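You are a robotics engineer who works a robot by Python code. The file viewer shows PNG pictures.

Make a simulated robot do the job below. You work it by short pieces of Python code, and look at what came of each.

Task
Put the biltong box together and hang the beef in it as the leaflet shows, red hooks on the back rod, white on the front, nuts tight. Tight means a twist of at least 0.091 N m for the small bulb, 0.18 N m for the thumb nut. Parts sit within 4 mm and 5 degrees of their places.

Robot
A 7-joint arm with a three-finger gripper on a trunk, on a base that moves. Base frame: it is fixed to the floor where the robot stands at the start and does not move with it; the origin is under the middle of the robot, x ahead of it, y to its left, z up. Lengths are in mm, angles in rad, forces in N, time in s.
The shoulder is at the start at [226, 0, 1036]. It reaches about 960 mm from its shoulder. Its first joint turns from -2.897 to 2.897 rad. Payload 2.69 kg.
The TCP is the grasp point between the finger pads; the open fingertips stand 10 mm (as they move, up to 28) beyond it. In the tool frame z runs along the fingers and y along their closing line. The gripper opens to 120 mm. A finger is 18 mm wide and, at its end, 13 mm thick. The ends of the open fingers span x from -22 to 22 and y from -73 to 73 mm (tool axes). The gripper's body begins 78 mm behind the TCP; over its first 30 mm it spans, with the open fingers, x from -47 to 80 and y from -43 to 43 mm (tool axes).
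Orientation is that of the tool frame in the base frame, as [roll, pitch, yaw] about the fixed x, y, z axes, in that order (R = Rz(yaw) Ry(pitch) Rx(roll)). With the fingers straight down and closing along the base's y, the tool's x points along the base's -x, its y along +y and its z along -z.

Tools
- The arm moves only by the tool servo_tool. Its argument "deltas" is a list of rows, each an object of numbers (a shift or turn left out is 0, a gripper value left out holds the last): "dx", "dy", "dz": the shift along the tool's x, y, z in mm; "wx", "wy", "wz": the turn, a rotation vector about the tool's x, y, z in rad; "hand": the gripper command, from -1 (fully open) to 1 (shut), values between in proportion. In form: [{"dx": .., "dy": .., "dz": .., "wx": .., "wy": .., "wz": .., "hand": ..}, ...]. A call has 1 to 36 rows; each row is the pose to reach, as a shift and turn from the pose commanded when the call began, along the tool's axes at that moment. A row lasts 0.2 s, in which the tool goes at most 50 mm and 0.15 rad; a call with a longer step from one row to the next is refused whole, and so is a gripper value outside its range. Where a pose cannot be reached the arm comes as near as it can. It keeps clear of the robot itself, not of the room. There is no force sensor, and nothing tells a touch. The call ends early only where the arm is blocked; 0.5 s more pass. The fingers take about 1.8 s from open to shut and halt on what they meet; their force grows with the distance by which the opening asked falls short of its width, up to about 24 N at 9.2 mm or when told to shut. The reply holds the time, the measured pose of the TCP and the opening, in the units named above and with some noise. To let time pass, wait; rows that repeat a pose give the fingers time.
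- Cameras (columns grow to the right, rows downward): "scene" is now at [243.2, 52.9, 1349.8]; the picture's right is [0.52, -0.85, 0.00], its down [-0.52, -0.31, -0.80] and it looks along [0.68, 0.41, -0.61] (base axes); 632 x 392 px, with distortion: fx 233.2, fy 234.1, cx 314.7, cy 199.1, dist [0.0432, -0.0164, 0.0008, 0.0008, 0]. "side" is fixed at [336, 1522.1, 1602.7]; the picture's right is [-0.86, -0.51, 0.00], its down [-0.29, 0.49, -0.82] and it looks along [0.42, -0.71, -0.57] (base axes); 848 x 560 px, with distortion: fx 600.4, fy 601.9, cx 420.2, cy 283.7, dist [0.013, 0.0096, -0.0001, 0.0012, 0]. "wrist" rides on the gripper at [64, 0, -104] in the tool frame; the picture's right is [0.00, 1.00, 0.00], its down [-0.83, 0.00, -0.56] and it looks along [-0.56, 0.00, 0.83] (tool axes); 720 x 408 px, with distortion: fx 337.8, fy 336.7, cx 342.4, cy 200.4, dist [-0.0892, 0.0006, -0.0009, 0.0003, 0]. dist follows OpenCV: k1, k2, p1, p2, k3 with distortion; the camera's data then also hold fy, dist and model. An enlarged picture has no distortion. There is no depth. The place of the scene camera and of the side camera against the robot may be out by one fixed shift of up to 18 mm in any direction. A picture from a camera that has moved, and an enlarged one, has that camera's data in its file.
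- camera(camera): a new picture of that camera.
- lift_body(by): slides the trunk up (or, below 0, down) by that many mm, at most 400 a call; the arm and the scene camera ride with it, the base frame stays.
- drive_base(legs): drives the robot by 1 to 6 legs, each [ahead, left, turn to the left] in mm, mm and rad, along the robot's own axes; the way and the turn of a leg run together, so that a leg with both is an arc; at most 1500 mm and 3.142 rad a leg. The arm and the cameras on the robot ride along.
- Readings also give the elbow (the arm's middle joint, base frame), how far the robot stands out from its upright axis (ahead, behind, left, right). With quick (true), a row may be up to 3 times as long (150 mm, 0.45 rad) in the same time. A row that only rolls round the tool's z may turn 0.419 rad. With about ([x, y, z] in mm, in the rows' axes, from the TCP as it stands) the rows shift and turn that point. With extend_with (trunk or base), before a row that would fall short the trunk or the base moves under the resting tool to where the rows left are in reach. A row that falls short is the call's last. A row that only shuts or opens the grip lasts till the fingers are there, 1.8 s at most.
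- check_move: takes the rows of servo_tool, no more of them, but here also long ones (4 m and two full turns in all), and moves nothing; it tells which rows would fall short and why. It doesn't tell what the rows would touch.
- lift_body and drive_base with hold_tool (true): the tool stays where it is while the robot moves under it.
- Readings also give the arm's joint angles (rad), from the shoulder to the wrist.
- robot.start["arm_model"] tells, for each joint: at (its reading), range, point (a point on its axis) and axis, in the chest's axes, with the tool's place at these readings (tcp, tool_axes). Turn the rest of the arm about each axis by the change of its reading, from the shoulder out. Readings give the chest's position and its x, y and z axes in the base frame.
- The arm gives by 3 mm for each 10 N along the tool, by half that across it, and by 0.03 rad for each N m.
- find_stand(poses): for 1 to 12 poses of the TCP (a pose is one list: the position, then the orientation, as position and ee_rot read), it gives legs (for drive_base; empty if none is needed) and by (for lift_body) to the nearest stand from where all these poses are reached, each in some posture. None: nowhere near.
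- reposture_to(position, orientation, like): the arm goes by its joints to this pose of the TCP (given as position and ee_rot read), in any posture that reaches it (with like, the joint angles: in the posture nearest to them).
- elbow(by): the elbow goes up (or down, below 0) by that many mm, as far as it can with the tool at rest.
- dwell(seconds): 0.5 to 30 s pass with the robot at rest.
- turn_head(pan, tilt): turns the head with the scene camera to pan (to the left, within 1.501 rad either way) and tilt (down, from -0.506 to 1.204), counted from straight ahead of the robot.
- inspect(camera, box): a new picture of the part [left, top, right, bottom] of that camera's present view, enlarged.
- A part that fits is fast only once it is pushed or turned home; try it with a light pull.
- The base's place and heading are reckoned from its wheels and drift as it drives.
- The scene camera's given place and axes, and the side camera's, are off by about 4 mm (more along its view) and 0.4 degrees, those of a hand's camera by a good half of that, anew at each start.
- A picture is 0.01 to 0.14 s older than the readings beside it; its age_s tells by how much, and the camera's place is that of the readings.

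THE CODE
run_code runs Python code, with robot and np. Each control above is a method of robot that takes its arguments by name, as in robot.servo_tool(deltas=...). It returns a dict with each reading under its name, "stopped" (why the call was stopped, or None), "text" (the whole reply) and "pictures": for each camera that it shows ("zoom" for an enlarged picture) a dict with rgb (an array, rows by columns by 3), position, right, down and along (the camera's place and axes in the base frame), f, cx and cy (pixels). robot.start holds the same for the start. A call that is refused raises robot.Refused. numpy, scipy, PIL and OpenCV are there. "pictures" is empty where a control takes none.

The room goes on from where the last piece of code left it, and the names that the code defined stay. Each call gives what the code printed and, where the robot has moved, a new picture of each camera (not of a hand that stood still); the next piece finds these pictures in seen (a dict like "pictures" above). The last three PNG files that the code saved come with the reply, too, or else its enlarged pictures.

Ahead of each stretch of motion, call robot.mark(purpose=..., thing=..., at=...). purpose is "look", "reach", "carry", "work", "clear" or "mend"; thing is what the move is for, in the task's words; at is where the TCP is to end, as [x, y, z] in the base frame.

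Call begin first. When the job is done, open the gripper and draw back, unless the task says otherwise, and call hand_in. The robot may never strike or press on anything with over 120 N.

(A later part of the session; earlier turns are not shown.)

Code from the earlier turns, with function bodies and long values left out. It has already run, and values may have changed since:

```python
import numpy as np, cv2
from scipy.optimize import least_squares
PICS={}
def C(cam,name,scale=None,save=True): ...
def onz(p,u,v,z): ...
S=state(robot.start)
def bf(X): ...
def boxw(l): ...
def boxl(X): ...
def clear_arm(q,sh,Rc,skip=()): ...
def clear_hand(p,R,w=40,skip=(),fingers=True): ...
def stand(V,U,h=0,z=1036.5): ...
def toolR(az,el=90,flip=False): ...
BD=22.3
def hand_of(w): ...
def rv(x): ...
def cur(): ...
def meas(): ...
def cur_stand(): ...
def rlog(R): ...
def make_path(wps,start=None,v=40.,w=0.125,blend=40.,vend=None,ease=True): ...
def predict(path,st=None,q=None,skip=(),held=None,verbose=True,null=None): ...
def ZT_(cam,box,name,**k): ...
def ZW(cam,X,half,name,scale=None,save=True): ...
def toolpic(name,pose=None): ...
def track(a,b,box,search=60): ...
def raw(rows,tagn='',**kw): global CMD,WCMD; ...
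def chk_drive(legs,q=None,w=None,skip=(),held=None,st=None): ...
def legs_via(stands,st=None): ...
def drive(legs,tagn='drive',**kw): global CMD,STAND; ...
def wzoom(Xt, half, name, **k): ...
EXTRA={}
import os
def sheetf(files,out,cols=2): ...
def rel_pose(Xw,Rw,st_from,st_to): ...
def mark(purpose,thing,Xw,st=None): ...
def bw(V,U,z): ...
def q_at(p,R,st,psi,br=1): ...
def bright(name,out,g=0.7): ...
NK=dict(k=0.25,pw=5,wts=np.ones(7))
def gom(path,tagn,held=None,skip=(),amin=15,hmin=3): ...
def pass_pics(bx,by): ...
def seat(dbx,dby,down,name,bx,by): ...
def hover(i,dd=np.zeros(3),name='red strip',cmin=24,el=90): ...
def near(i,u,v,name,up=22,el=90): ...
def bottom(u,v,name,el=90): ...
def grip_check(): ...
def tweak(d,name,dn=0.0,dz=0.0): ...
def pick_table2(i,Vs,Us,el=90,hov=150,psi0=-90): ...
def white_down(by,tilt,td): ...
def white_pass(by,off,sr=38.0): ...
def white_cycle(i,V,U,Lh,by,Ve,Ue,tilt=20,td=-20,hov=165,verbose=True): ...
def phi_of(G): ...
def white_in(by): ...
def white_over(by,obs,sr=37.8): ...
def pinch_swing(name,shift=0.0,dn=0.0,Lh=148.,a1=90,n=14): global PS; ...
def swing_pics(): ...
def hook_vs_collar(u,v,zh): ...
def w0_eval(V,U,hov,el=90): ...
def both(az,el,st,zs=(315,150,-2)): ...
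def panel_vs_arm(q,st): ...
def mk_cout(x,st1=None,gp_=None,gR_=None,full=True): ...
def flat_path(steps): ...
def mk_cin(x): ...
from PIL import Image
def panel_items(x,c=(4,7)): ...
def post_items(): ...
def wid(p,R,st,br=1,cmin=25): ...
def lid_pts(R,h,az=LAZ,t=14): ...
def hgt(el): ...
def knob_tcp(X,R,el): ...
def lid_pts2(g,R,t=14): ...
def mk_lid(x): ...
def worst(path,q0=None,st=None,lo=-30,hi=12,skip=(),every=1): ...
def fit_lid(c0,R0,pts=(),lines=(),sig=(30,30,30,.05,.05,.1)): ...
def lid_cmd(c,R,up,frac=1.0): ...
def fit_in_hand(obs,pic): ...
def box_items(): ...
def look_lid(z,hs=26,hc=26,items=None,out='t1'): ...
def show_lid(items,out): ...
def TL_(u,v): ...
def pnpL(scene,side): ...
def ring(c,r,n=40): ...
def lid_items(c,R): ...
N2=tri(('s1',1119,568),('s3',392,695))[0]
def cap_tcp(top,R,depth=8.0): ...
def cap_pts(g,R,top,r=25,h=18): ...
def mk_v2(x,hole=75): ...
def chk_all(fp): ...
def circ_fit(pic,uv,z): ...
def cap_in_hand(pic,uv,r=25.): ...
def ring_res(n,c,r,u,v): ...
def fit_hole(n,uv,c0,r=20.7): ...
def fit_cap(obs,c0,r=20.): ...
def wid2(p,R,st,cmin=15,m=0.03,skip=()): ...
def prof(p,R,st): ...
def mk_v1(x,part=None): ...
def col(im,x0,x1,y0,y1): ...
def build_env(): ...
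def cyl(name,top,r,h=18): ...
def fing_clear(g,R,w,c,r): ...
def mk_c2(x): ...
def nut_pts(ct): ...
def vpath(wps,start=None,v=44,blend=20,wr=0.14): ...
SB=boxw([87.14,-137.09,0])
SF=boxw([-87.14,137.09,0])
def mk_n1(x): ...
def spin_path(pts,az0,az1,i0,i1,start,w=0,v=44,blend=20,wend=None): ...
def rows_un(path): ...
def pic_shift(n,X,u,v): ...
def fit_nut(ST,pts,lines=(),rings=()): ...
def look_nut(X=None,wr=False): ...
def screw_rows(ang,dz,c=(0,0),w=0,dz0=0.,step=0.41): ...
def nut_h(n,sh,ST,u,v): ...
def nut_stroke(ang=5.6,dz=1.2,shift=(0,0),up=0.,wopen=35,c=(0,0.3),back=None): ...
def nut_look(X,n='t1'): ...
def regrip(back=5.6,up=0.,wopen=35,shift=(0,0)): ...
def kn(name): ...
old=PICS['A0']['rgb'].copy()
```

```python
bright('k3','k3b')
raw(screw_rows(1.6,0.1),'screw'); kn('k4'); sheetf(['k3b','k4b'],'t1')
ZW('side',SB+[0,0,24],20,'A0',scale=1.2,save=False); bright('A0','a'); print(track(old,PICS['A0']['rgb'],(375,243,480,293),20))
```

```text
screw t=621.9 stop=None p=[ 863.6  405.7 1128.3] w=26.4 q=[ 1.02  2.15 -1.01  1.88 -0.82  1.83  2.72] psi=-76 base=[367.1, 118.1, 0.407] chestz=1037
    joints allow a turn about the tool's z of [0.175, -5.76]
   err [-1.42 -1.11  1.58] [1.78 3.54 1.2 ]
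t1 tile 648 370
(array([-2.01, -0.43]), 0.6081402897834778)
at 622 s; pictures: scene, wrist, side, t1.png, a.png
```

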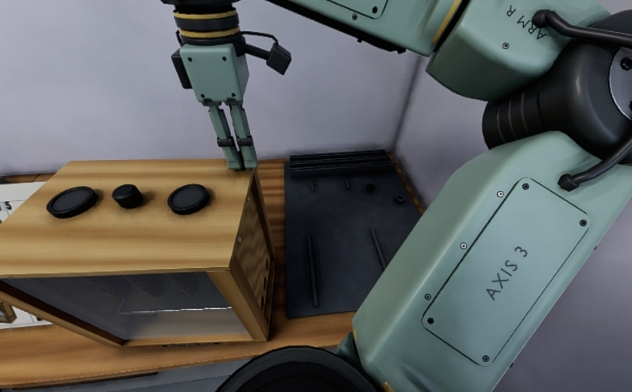

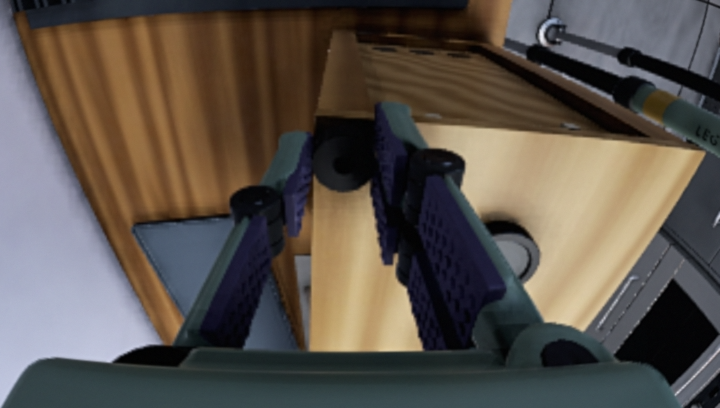

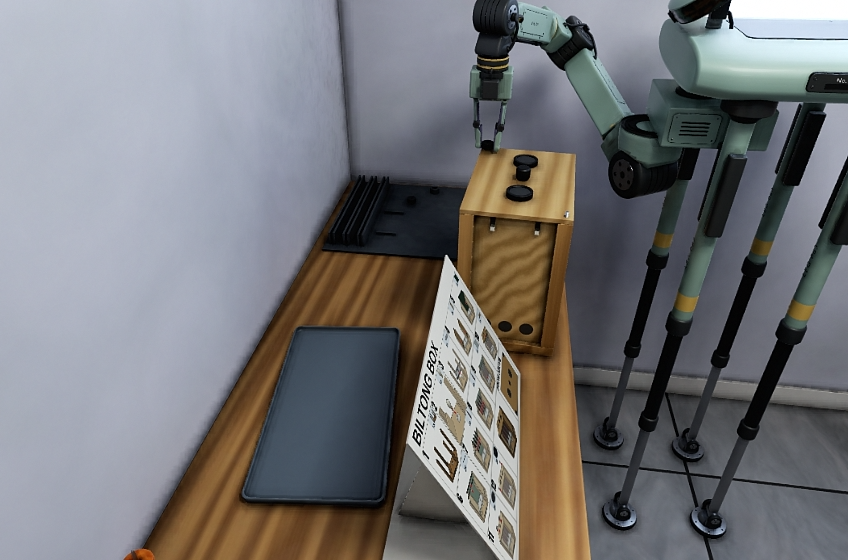

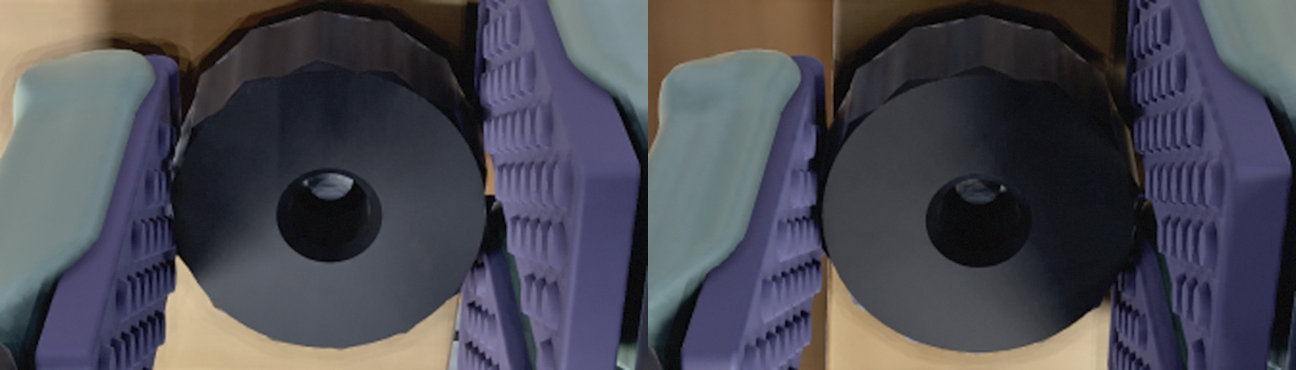

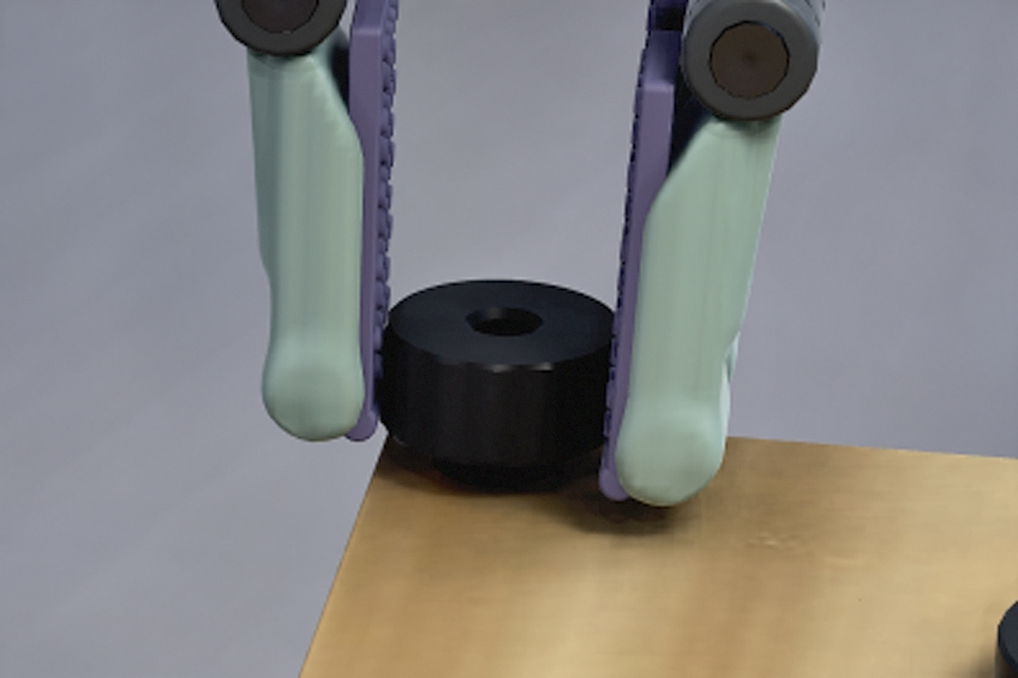

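```python
old=PICS['A0']['rgb'].copy(); bright('k4','k4b'); bright('A0','a0')
raw(screw_rows(0.16,0.0,step=0.06),'tighten'); kn('k5'); sheetf(['k4b','k5b'],'t1')
ZW('side',SB+[0,0,24],20,'A0',scale=1.2,save=False); bright('A0','a1')
ims=[Image.open(n+'.png').crop((330,240,680,510)).resize((700,540),Image.LANCZOS) for n in ('a0','a1')]; o=Image.new('RGB',(1400,540)); o.paste(ims[0],(0,0)); o.paste(ims[1],(700,0)); os.remove('a0.png'); os.remove('a1.png'); o.save('t2.png')
C('wrist','wl',1,save=False); WL=PICS['wl']['rgb'].copy(); Rload=S['R'].copy()
ZT_('wrist',[400,90,720,271.3],'wz1',save=False); ZT_('wrist',[0,170,320,351.3],'wz2',save=False); WZ=[PICS[n]['rgb'].copy() for n in ('wz1','wz2')]
```

```text
tighten t=622.8 stop=None p=[ 863.3  406.1 1128.5] w=26.0 q=[ 1.03  2.16 -1.02  1.88 -0.81  1.81  2.87] psi=-74 base=[367.1, 118.2, 0.408] chestz=1037
    joints allow a turn about the tool's z of [0.0, -5.934]
   err [-1.72 -0.71  1.78] [-2.08  0.11  1.2 ]
t1 tile 648 370
at 623 s; pictures: scene, wrist, side, t1.png, t2.png
```

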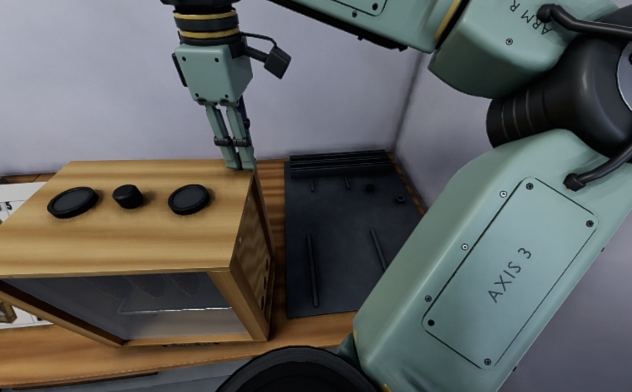

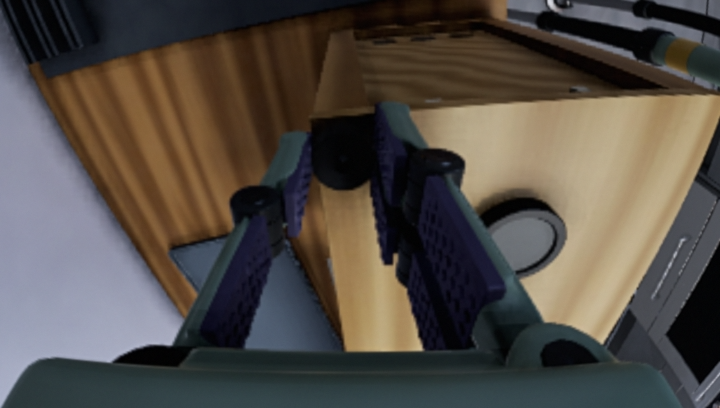

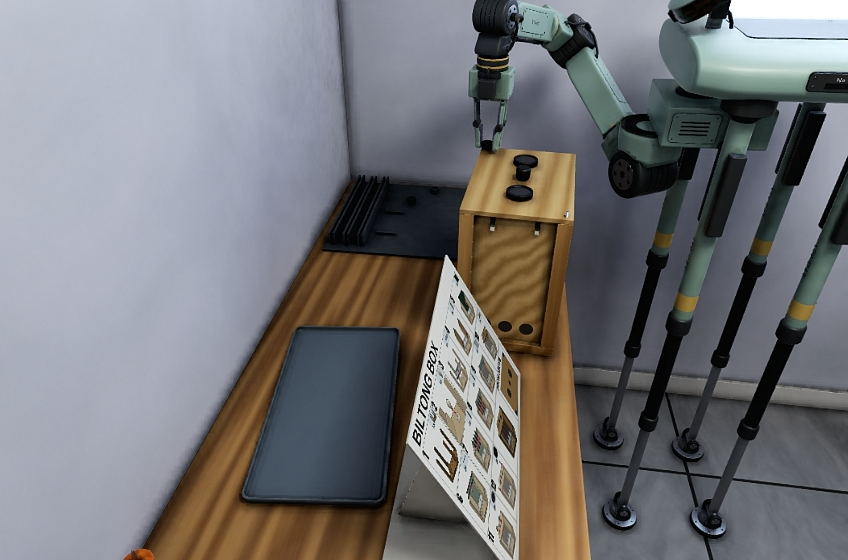

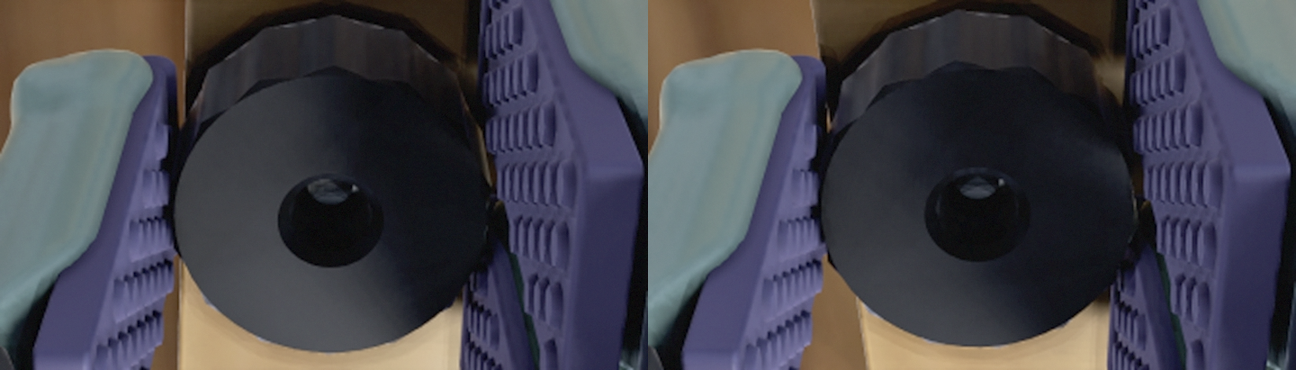

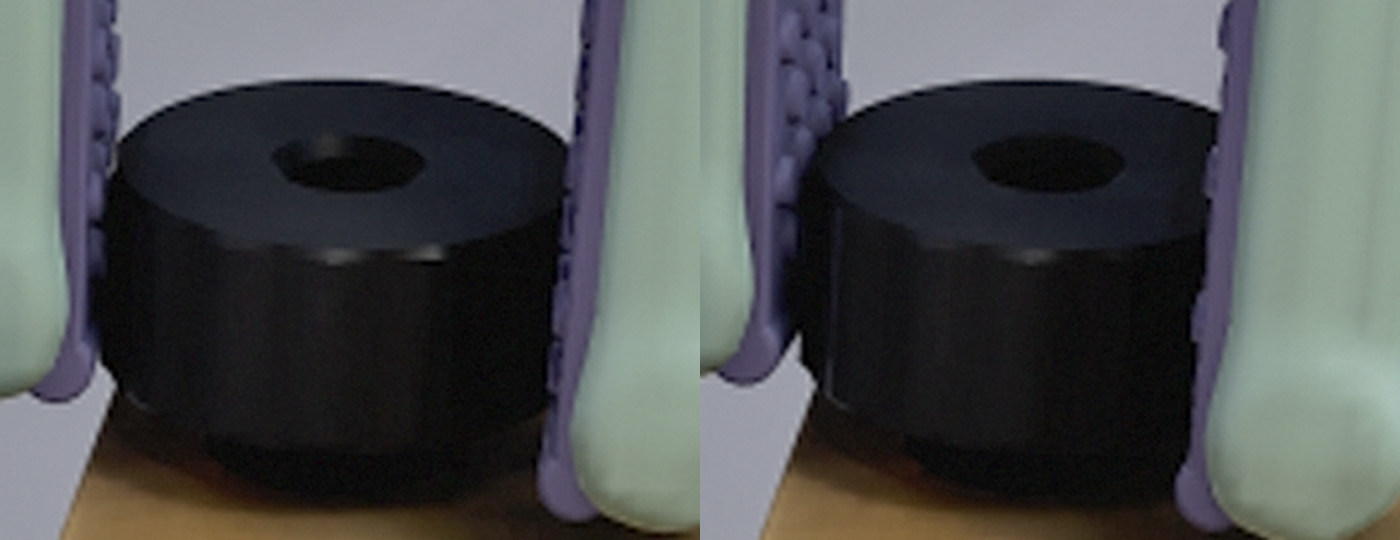

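```python
mark('clear','thumb nut',cur()[0]+[0,0,25])
raw([dict(hand=hand_of(36))],'open')
def spring(WZ,boxes):
    "turn of the hand about its z between two sets of wrist zooms, from features on far and near things"
    P0=[];P1=[]
    for k,(im0,bx) in enumerate(zip(WZ,boxes)):
        n='wy%d'%k; ZT_('wrist',bx,n,save=False); im1=PICS[n]['rgb']; g0=cv2.GaussianBlur(cv2.cvtColor(im0,cv2.COLOR_RGB2GRAY),(0,0),1.2); g1=cv2.GaussianBlur(cv2.cvtColor(im1,cv2.COLOR_RGB2GRAY),(0,0),1.2)
        f=cv2.goodFeaturesToTrack(g0,120,0.01,12); f1,st_,er=cv2.calcOpticalFlowPyrLK(g0,g1,f,None,winSize=(25,25),maxLevel=2); s=PICS[n]['scale']
        vis=im1.copy()
        for a,b,o in zip(f[:,0],f1[:,0],st_[:,0]):
            if o: cv2.line(vis,tuple(int(v) for v in a),tuple(int(v) for v in a+(b-a)*10),(0,255,0),1); cv2.circle(vis,tuple(int(v) for v in a),2,(255,0,0),-1); P0.append((n,a,b))
        Image.fromarray(vis).save(n+'.png')
    return P0
FT=spring(WZ,[[400,90,720,271.3],[0,170,320,351.3]]); print(rlog(Rload.T@S['R'])*1000)
```

```text
open t=623.7 stop=None p=[ 863.4  406.1 1128.5] w=36.2 q=[ 1.03  2.17 -1.02  1.88 -0.81  1.81  2.87] psi=-74 base=[367.1, 118.2, 0.407] chestz=1037
    joints allow a turn about the tool's z of [0.0, -5.934]
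   err [-1.62 -0.71  1.78] [0.84 0.81 1.2 ]
[-0. -3. -0.]
at 624 s; pictures: scene, wrist, side, wy0.png, wy1.png
```

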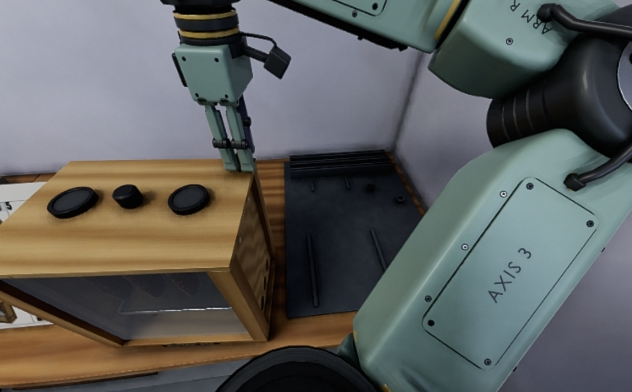

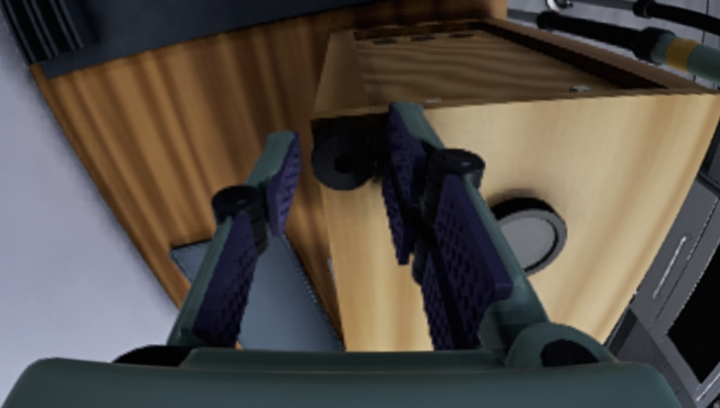

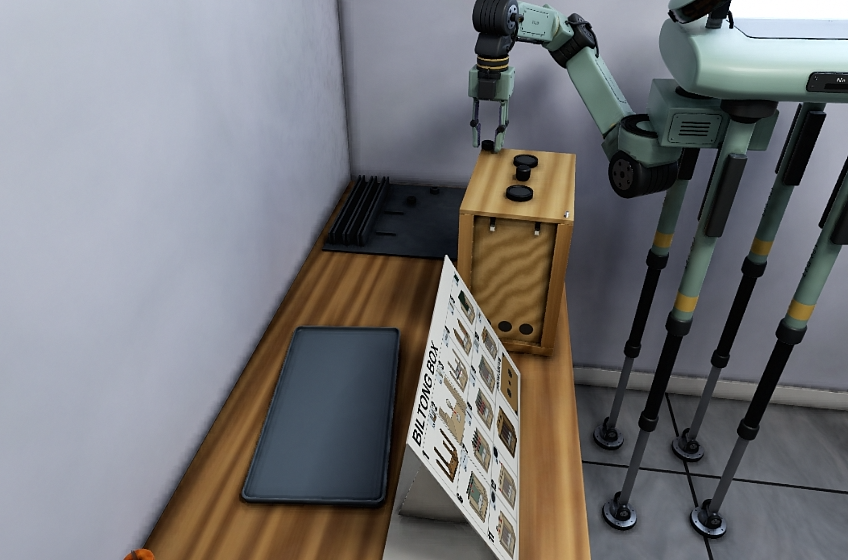

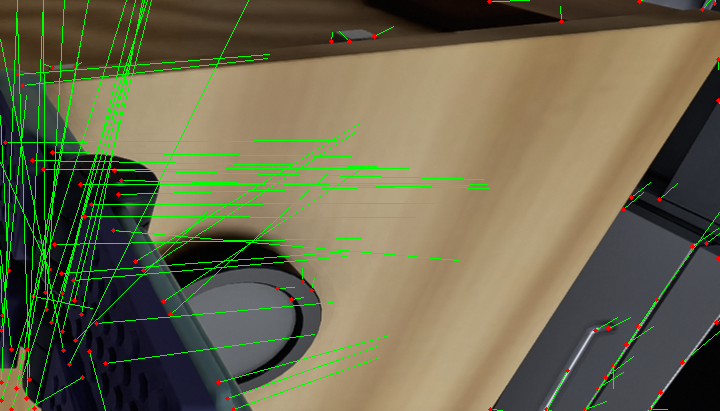

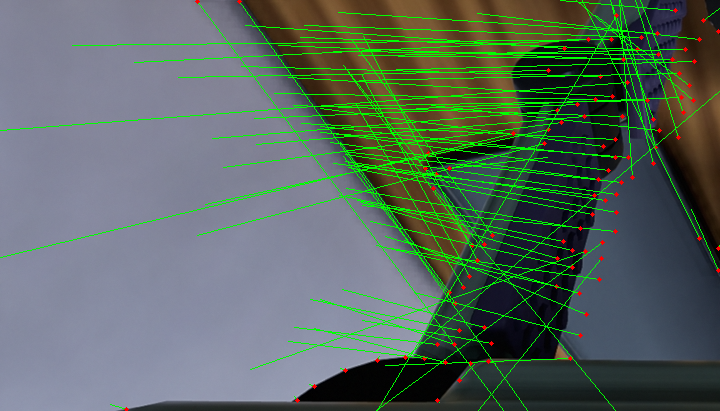

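```python
def spring2(WL,regions):
    C('wrist','wn',1,save=False); W1=PICS['wn']['rgb']; tp=toolpic('wn')
    up=lambda im: cv2.GaussianBlur(cv2.resize(cv2.cvtColor(im,cv2.COLOR_RGB2GRAY),None,fx=2,fy=2,interpolation=cv2.INTER_CUBIC),(0,0),1.5)
    g0,g1=up(WL),up(W1); m=np.zeros_like(g0)
    for l,t,r,b in regions: m[2*t:2*b,2*l:2*r]=255
    f=cv2.goodFeaturesToTrack(g0,200,0.01,10,mask=m); f1,ok,er=cv2.calcOpticalFlowPyrLK(g0,g1,f,None,winSize=(27,27),maxLevel=1)
    K=np.array([[337.8,0,342.4],[0,336.7,200.4],[0,0,1]]); D=np.array([-0.0892,0.0006,-0.0009,0.0003,0]); Ct=np.array([[0,1,0],[-0.83,0,-0.56],[-0.56,0,0.83]]).T
    def rays(p):
        x=cv2.undistortPoints(((p+0.5)/2-0.5).astype(np.float64),K,D)[:,0]; v=np.c_[x,np.ones(len(x))]@Ct.T; return v/np.linalg.norm(v,axis=1,keepdims=True)
    a,b=rays(f[ok[:,0]>0]),rays(f1[ok[:,0]>0]); s=least_squares(lambda w:((b@rv(w).T-a)*340).ravel(),np.zeros(3),loss='soft_l1',f_scale=0.1,x_scale=1e-3)
    print(len(a),'hand turned (tool axes, mrad)',(s.x*1000).round(2),'median res px',np.median(np.abs(s.fun)).round(3),'-> %.2f N m'%(s.x[2]/0.03)); return s.x
w_=spring2(WL,[(5,5,160,120),(165,235,200,262),(500,3,715,70),(660,200,715,345),(695,100,716,200)])
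```

```text
148 hand turned (tool axes, mrad) [ 0.43 -0.17  1.96] median res px 0.211 -> 0.07 N m
at 624 s; pictures: none, as the robot has not moved
```

```python
EXTRA['nutBR']=(74,100,-150,-124,9,27); build_env()
p0,R0=cur(); az0=np.degrees(np.arctan2(R0[1,0],R0[0,0]))-BD; print(az0, boxl(p0), R0[:,2])
SBs=(540,-70); st0=cur_stand(); stB=stand(*SBs,0,st0[0][2]); AZ2=55; AZF=262
RN2=toolR(BD+AZ2,90); gN2=N2+[0,0,17.5]
pre=rel_pose(gN2+bw(-10,20,75),RN2,st0,stB)[0]
pa=spin_path([p0+[0,0,19],p0+bw(25,-55,17),pre],az0,AZ2-8,1,0,p0,w=36,v=31,blend=6)
print([round(clear_hand(a,b,c,())[0]) for a,b,c in pa],[boxl(a).round() for a,b,c in pa[:3]])
qa=predict(pa,skip=('nutBR',),null=NK); print(robot.check_move(deltas=rows_un(pa))['text'][:300]); worst(pa,every=2,lo=-15)
chk_drive(legs_via([SBs]),q=qa,w=36)
ct2=np.array([0,0.3,18.]); topF=SF+[0,0,19.2+17.5]-toolR(BD+AZF,90)@ct2; zt=topF[2]+6.5
def fl(x,y): return np.r_[boxw([x,y,0])[:2],zt]
pb=spin_path([gN2+[0,0,40],bw(880,-70,1125),fl(-10,-150),fl(-62,-5),topF+[0,0,6]],AZ2,AZF,1,0,gN2,v=33)
qh=q_at(gN2,RN2,stB,-88); predict(pb,stB,qh,held=nut_pts(ct2),skip=('bench',),null=NK); worst(pb,qh,stB,every=2,lo=-15)
```

```text
-100.06931615981499 [  89.59 -135.59   42.1 ] [-0.  0. -1.]
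rows 18 roll per row 0.15
[7, 6, 21, 39, 62, 86, 103, 114, 131, 152, 176, 174, 148, 122, 96, 75, 59, 49] [array([  90., -137.,   59.]), array([ 102., -159.,   60.]), array([ 116., -185.,   59.])]
  rows 18 arm 67 elbow/wallR @10 | hand 15 finger/studBR @1  | lim 0.00 j2 @0  psi [-76, -86, -90, -90, -89, -88] -88 q [ 0.9   1.71 -1.52  1.12 -1.46  1.67 -0.58]
every row is in reach
-75:106 upper/postFR@-88 | -83:100 elbow/wallR@-84 | -88:85 elbow/wallR@-88 | -90:75 elbow/wallR@-90 | -90:69 elbow/wallR@-91 | -90:67 elbow/wallR@-90 | -89:70 elbow/wallR@-98 | -88:79 elbow/wallR@-89 | -88:90 elbow/wallR@-88
  drive: arm 64 elbow/wallR @9 | hand 50 finger/rack @0  | base 62 end shoulder [540. -70.] -0.0
rows 29 roll per row 0.13
  rows 29 arm 24 elbow/wallR @8 | hand 13 finger/studFL @27 | held 5 studFL @27 | lim 0.00 j6 @28  psi [-88, -86, -86, -86, -84, -81, -83, -89] -89 q [-0.12  2.04 -1.1   1.54 -1.07  2.01 -2.69]
-87:62 fore/wallR@-91 | -87:50 elbow/wallR@-87 | -86:34 elbow/wallR@-89 | -85:25 elbow/wallR@-98 | -85:22 elbow/wallR@-92 | -85:24 elbow/wallR@-92 | -86:31 elbow/wallR@-89 | -86:43 elbow/wallR@-89 | -84:66 elbow/wallR@-81 | -82:100 elbow/wallR@-79 | -80:138 upper/lid@-90 | -81:112 upper/lid@-87 | -83:75 upper/lid@-89 | -86:50 upper/lid@-86 | -88:29 upper/lid@-89
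at 624 s; pictures: scene, wrist, side
```

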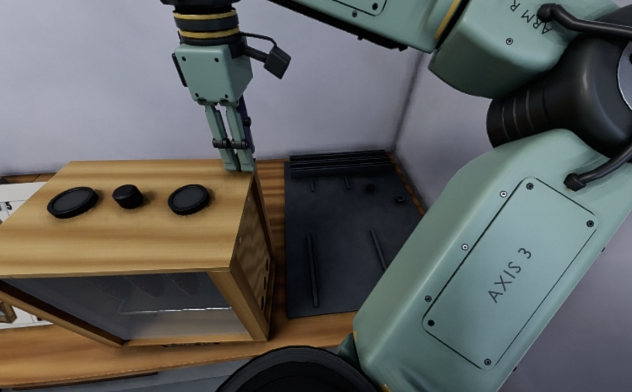

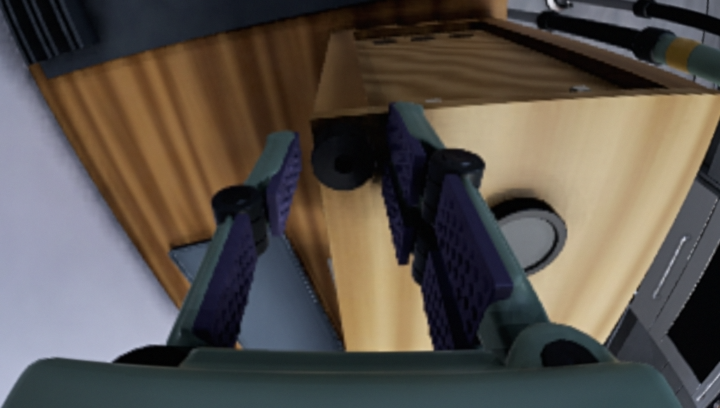

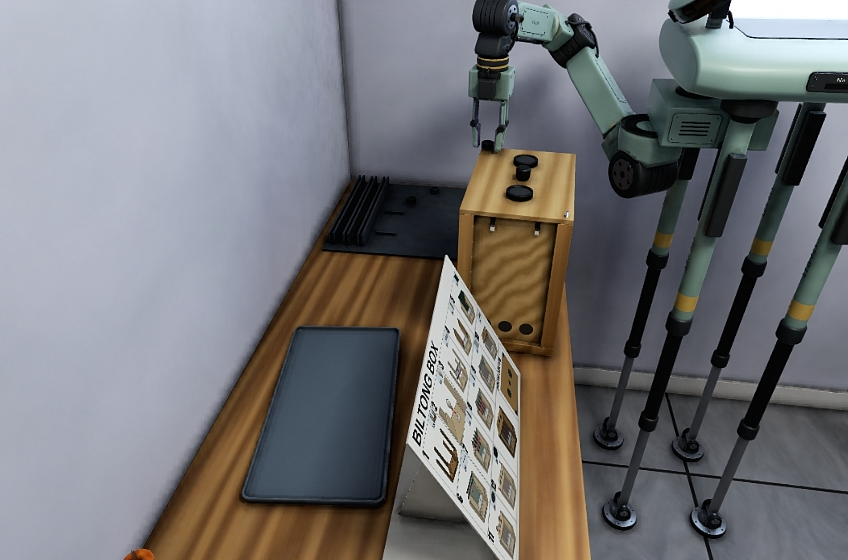

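```python
RF=toolR(BD+90,90)
for V in (380,420,460,500,540):
    out=[]
    for U in (-80,-40,0,40,80):
        st=stand(V,U,0,1037); c=[]
        for z in (42,61):
            for a in (-94,-90,-85,-80,-76):
                q=q_at(SF+[0,0,z],RF,st,a)
                if q is not None: c.append(clear_arm(q,*st,())[0])
        out.append('%4d:%4.0f %s'%(U,min(c) if c else -99,wid2(SF+[0,0,61],RF,st)))
    print(V,' |'.join(out))
```

```text
380  -80:  60  -80:-80  c82  | -40:  43  -82:-80  c82  |   0:  43  -82:-80  c85  |  40:  43  -85:-80  c88  |  80:  46  -85:-80  c92 
420  -80:  38  -82:-80  c75  | -40:  38  -82:-80  c77  |   0:  38  -85:-80  c79  |  40:  38  -85:-80  c81  |  80:  39  -85:-80  c84 
460  -80:  38  -82:-80  c76  | -40:  38  -85:-80  c72  |   0:  34  -85:-80  c67  |  40:  30  -85:-80  c65  |  80:  28  -85:-80  c67 
500  -80:  36  -85:-80  c63  | -40:  25  -85:-80  c54  |   0:  15  -85:-80  c47  |  40:   7  -85:-80  c42  |  80:   3  -85:-80  c41 
540  -80:  28  -85:-80  c50  | -40:  12  -85:-80  c35  |   0:  -3  -82:-80  c23  |  40: -15  -80:-80  c15  |  80: -18       .
at 624 s; pictures: none, as the robot has not moved
```

```python
SBs=(450,-45); stB=stand(*SBs,0,st0[0][2]); AZ2=62; RN2=toolR(BD+AZ2,90)
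pa=spin_path([p0+[0,0,20],p0+bw(22,-55,18),bw(1130,-235,905),gN2+[0,0,26]],az0,AZ2,1,0,p0,w=36,v=30,blend=5)
print([round(clear_hand(a,b,c,())[0]) for a,b,c in pa],[boxl(a).round() for a,b,c in pa[:3]])
qa=predict(pa,skip=('nutBR',),null=NK); print(robot.check_move(deltas=rows_un(pa))['text'][:300]); worst(pa,every=2,lo=-15)
lift=gN2+bw(0,25,70); ql=q_at(lift,RN2,st0,-88); chk_drive(legs_via([SBs]),q=ql,w=26,held=nut_pts(ct2))
s0=rel_pose(lift,RN2,stB,st0)[0]; print(bf(s0))
pb=spin_path([bw(900,-70,1125),fl(-10,-150),fl(-62,-5),topF+[0,0,6]],AZ2,AZF,0,0,s0,v=30)
predict(pb,stB,ql,held=nut_pts(ct2),skip=('bench',),null=NK); worst(pb,ql,stB,every=2,lo=-15)
```

```text
rows 20 roll per row 0.15
[8, 7, 20, 38, 59, 82, 94, 102, 118, 138, 161, 170, 151, 132, 113, 94, 75, 59, 47, 39] [array([  90., -136.,   59.]), array([ 100., -158.,   61.]), array([ 113., -183.,   60.])]
  rows 20 arm 49 elbow/wallR @12 | hand 16 finger/studBR @1  | lim 0.00 j2 @0  psi [-76, -86, -90, -91, -90, -89, -88] -88 q [ 1.05  1.65 -1.56  1.25 -1.49  1.6  -0.88]
every row is in reach
-76:106 upper/postFR@-88 | -83:100 elbow/wallR@-84 | -88:81 elbow/wallR@-88 | -90:67 elbow/wallR@-90 | -90:57 elbow/wallR@-91 | -90:51 elbow/wallR@-100 | -89:49 elbow/wallR@-99 | -89:50 elbow/wallR@-98 | -88:52 elbow/wallR@-88 | -87:54 elbow/wallR@-88
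  drive: arm 57 elbow/wallR @9 | hand 79 finger/rack @0 | held 75 bench @0 | base 71 end shoulder [450. -45.] -0.0
[1017.5  -277.05  890.58]
rows 27 roll per row 0.13
  rows 27 arm 52 upper/lid @26 | hand 13 finger/studFL @25 | held 5 studFL @25 | lim 0.00 j6 @25  psi [-88, -86, -86, -86, -85, -85, -88] -88 q [-0.01  2.05 -1.16  1.41 -1.12  2.01 -2.95]
-87:56 elbow/wallR@-91 | -86:55 elbow/wallR@-99 | -86:58 elbow/wallR@-92 | -85:65 elbow/wallR@-92 | -85:77 elbow/wallR@-98 | -85:94 elbow/wallR@-89 | -85:108 elbow/wallR@-86 | -85:123 elbow/wallR@-82 | -84:150 elbow/wallR@-85 | -84:172 upper/lid@-88 | -85:139 upper/lid@-88 | -86:103 elbow/lid@-87 | -88:64 elbow/lid@-88 | -88:52 upper/lid@-88
at 624 s; pictures: scene, wrist, side
```

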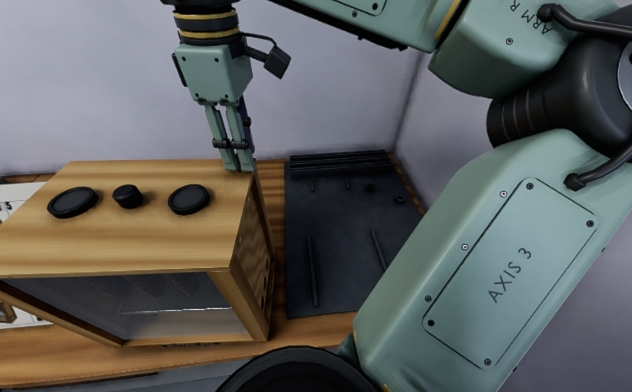

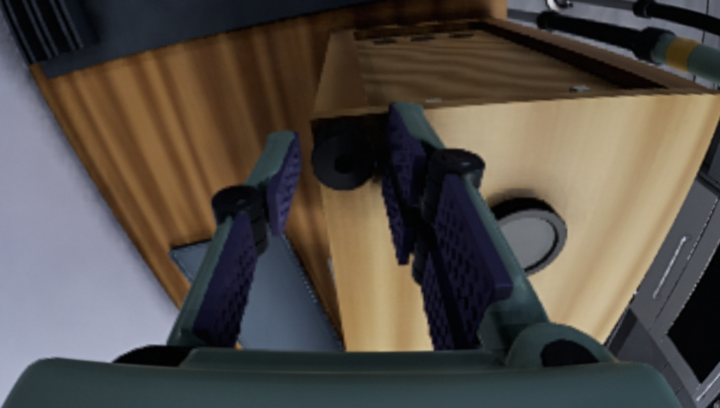

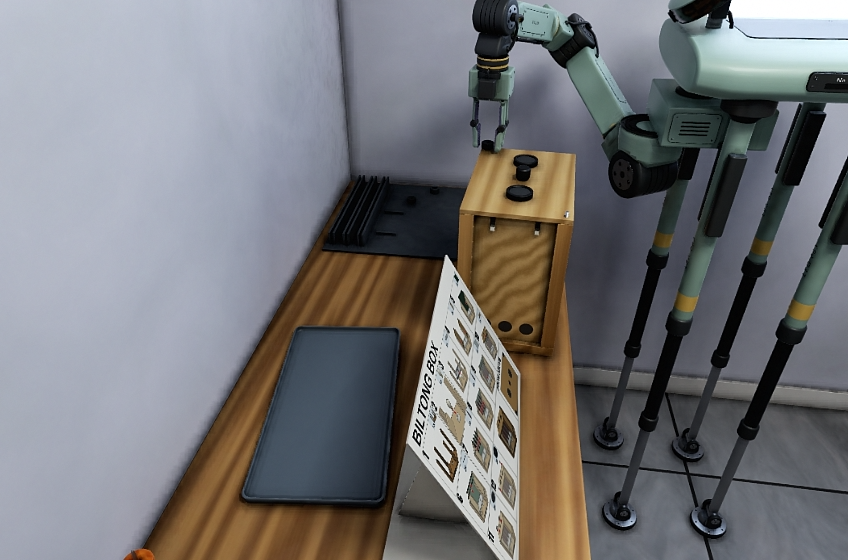

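```python
up_=[(p0+[0,0,12],R0,36),(p0+[0,0,20.5],R0,36)]
pa=spin_path([p0+bw(22,-55,19),bw(1130,-235,905),gN2+[0,0,26]],az0,AZ2,0,0,p0+[0,0,20.5],w=36,v=28,blend=14)
t=robot.check_move(deltas=rows_un(up_+pa))['text']; predict(up_+pa,skip=('nutBR',),null=NK)
if 'every row' in t and predict.res['arm']>35:
    raw(rows_un(up_),'off')
    mark('reach','thumb nut',gN2); raw(rows_un(pa),'tonut')
    wzoom([0,0,42],110,'k',scale=1.5,save=False); bright('k','kb')
```

```text
rows 20 roll per row 0.14
  rows 22 arm 49 elbow/wallR @14 | hand 18 finger/lid @0  | lim 0.00 j2 @0  psi [-75, -83, -89, -91, -90, -89, -88, -87] -87 q [ 1.05  1.66 -1.57  1.25 -1.49  1.6  -0.88]
off t=624.6 stop=None p=[ 864.7  405.8 1148.4] w=36.2 q=[ 1.    2.17 -0.99  1.83 -0.81  1.87  2.88] psi=-76 base=[367.1, 118.2, 0.407] chestz=1037
    joints allow a turn about the tool's z of [0.0, -5.934]
   err [-0.32 -1.01  1.18] [2.78 1.27 1.2 ]
tonut t=629.0 stop=None p=[1195.8  196.9  848.1] w=36.2 q=[ 1.06  1.64 -1.53  1.25 -1.51  1.63 -0.89] psi=-90 base=[367.1, 118.2, 0.407] chestz=1034
    joints allow a turn about the tool's z of [3.84, -2.094]
   err [-1.04  0.43  1.52] [3.11 1.36 7.56]
at 629 s; pictures: scene, wrist, side, kb.png
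```

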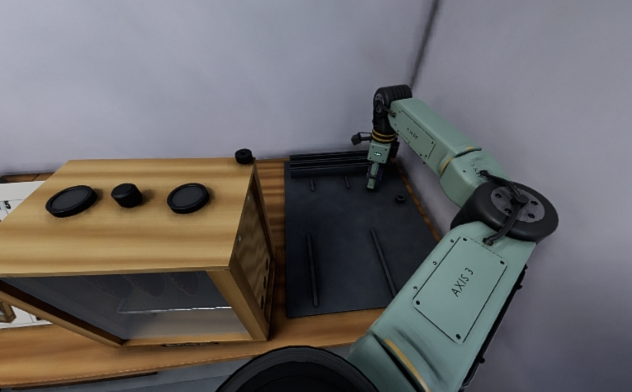

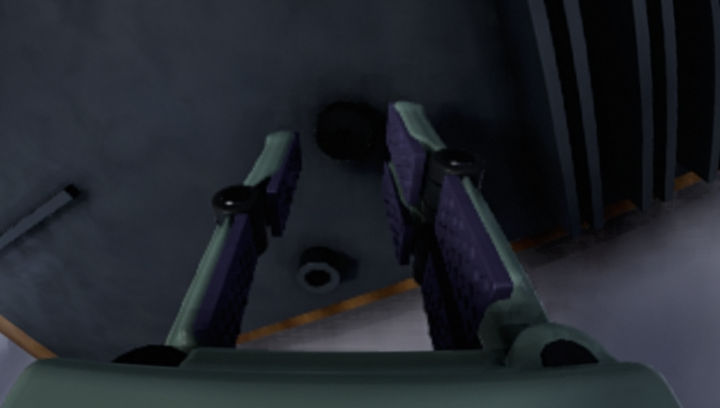

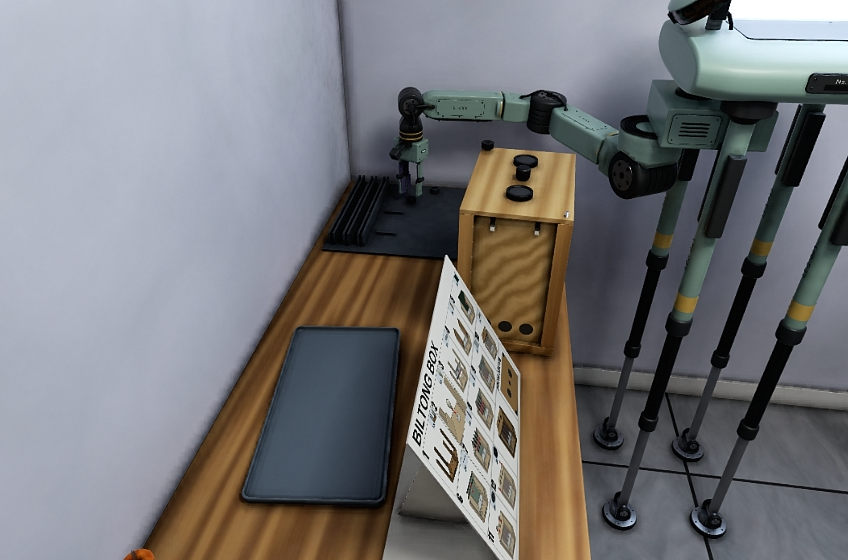

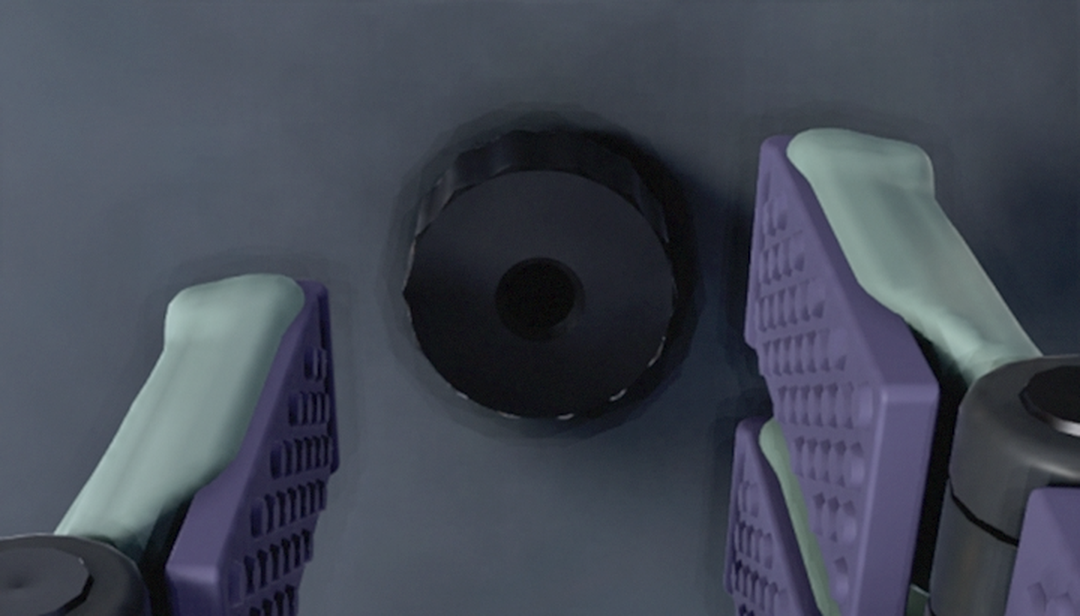

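```python
pm,Rm=meas(); tk=toolpic('k',(np.zeros(3),Rm)); zN=N2[2]-pm[2]
for dz in (-1.5,0,1.5):
    c,r,e=circ_fit(tk,[(406,290),(677,290),(541,420),(541,168)],zN+dz); h=onz(tk,540,298,zN+dz); print(round(zN+dz,1),Rm.T@h,2*r)
h=onz(tk,540,298,zN+0.5); d=h+[0,0,17.5]; print(d)
p0,R0=cur(); p1=p0+d
path=make_path([(p0+d*[1,1,0.4],R0,35),(p1,R0,34)],v=10,blend=3)+[(p1,R0,34),(p1,R0,0),(p1,R0,0)]
if np.linalg.norm(d[:2])<3 and gom(path,'grip',hmin=8):
    wzoom([0,0,20],100,'k',scale=1.5,save=False); bright('k','kb'); ZW('side',N2,20,'A0',scale=1.2,save=False); bright('A0','a')
```

```text
-46.5 [-0.28  0.22 46.52] 26.735524819703276
-45.0 [ 0.36  0.21 45.02] 26.469677381921677
-43.5 [ 1.    0.21 43.52] 26.203829944140107
[  0.21   0.69 -27.02]
  rows 8 arm 55 fore/wallR @4 | hand 12 finger/bench @6  | lim 0.39 j6 @0  psi [-89, -88, -88, -87, -87, -87, -86, -86] -86 q [ 1.05  1.64 -1.61  1.26 -1.5   1.56 -0.88]
grip t=631.2 stop=None p=[1196.4  196.8  821.4] w=26.5 q=[ 1.06  1.61 -1.56  1.26 -1.54  1.59 -0.88] psi=-89 base=[367.1, 118.2, 0.407] chestz=1034
    joints allow a turn about the tool's z of [3.84, -2.094]
   err [-0.64 -0.37  1.84] [3.19 2.35 4.56]
at 631 s; pictures: scene, wrist, side, kb.png, a.png
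```

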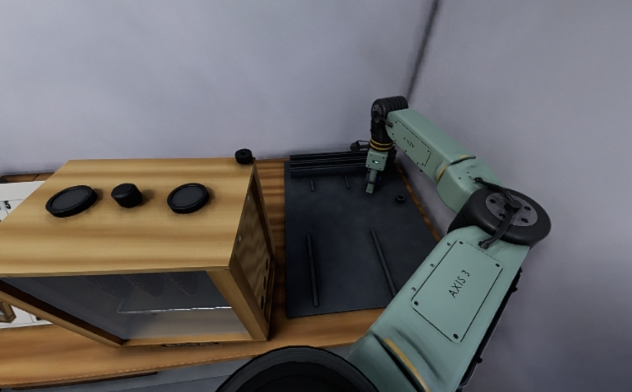

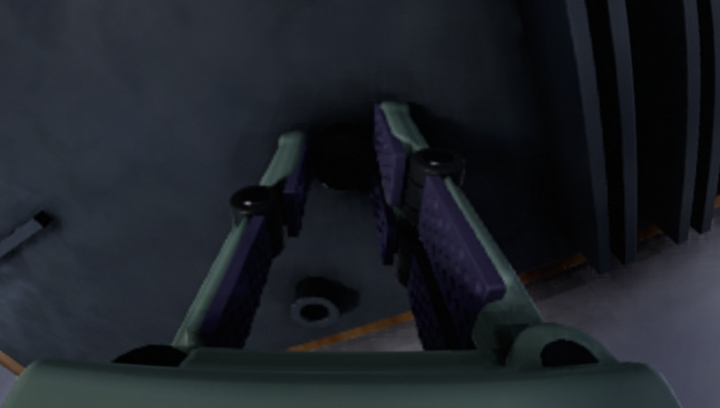

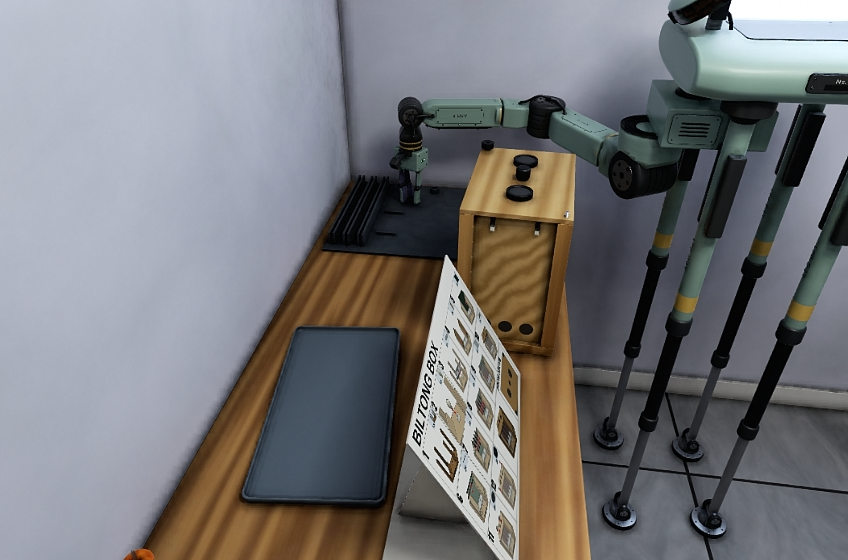

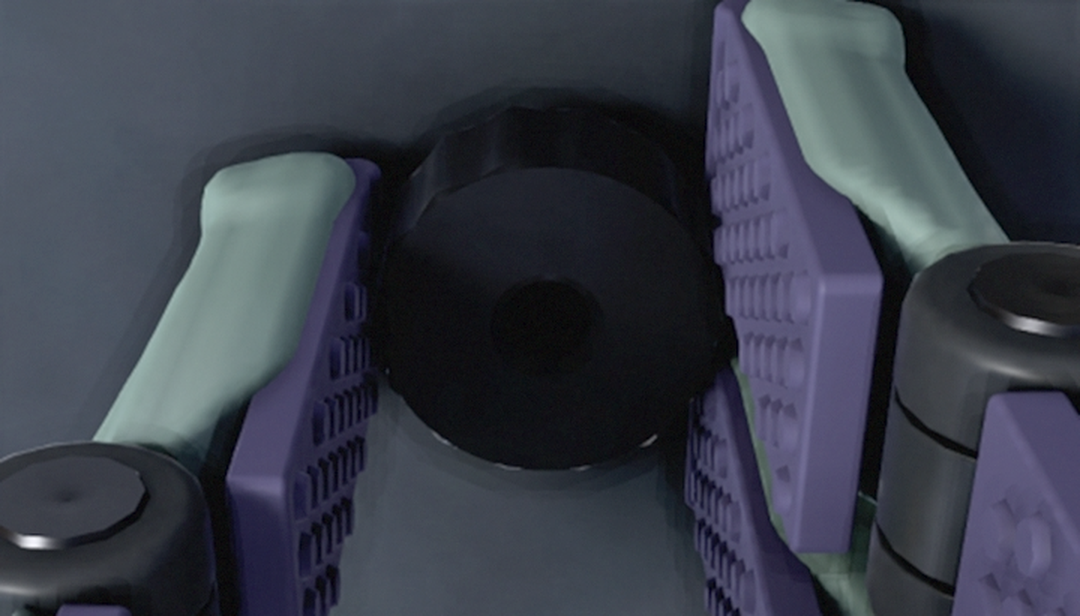

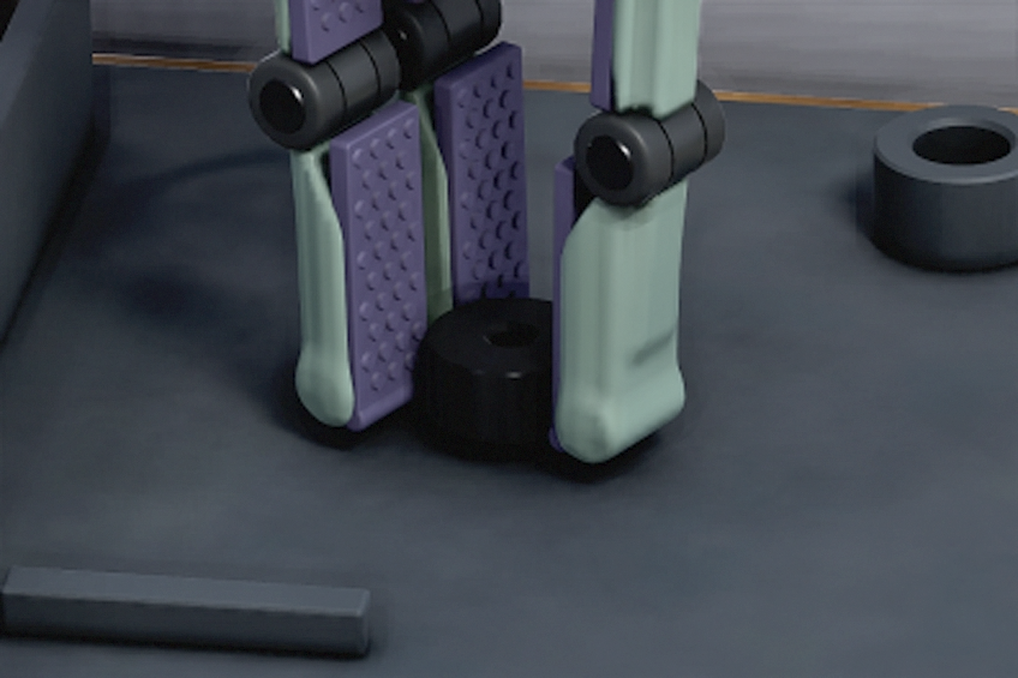

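```python
pm,Rm=meas(); tk=toolpic('k',(np.zeros(3),Rm)); ct=Rm.T@onz(tk,547,325,-17.8); print(ct)
p0,R0=cur(); AZF=246; topF=SF+[0,0,19.2+17.5]-toolR(BD+AZF,90)@ct; NG=nut_pts(ct)
mark('carry','thumb nut',topF)
path=make_path([(p0+[0,0,25],R0,0),(p0+bw(0,25,72),toolR(BD+AZ2+12,90),0)],v=30,blend=10)
if gom(path,'lift',held=NG,skip=('bench',)):
    L=legs_via([SBs]); chk_drive(L,held=NG)
    if chk_drive.res>30: drive(L)
look_lid(6,hs=22,hc=20)
```

```text
[-0.02  0.34 17.8 ]
  rows 5 arm 55 fore/wallR @0 | hand 61 finger/rack @0 | held 69 rack @0 | lim 0.35 j6 @4  psi [-89, -88, -88, -87, -87] -87 q [ 1.03  1.72 -1.52  1.28 -1.44  1.66 -1.04]
lift t=632.7 stop=None p=[1186.8  219.8  894.9] w=26.5 q=[ 1.03  1.7  -1.49  1.28 -1.47  1.69 -1.03] psi=-89 base=[367.1, 118.2, 0.407] chestz=1034
    joints allow a turn about the tool's z of [4.014, -1.92]
   err [-0.31 -0.31  3.34] [ 3.18 -1.19  1.11]
  drive: arm 58 elbow/wallR @9 | hand 82 finger/rack @0 | held 78 bench @0 | base 71 end shoulder [450. -45.] -0.0
drive t=634.5 stop=None p=[1061.6  160.   894.3] w=26.5 q=[ 1.03  1.7  -1.49  1.27 -1.47  1.69 -1.03] psi=-89 base=[241.5, 55.9, 0.408] chestz=1035
   shoulder [ 450.78  -45.42 1034.9 ] heading 0.1
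t1 tile 645 429
at 634 s; pictures: scene, wrist, side, t1.png
```

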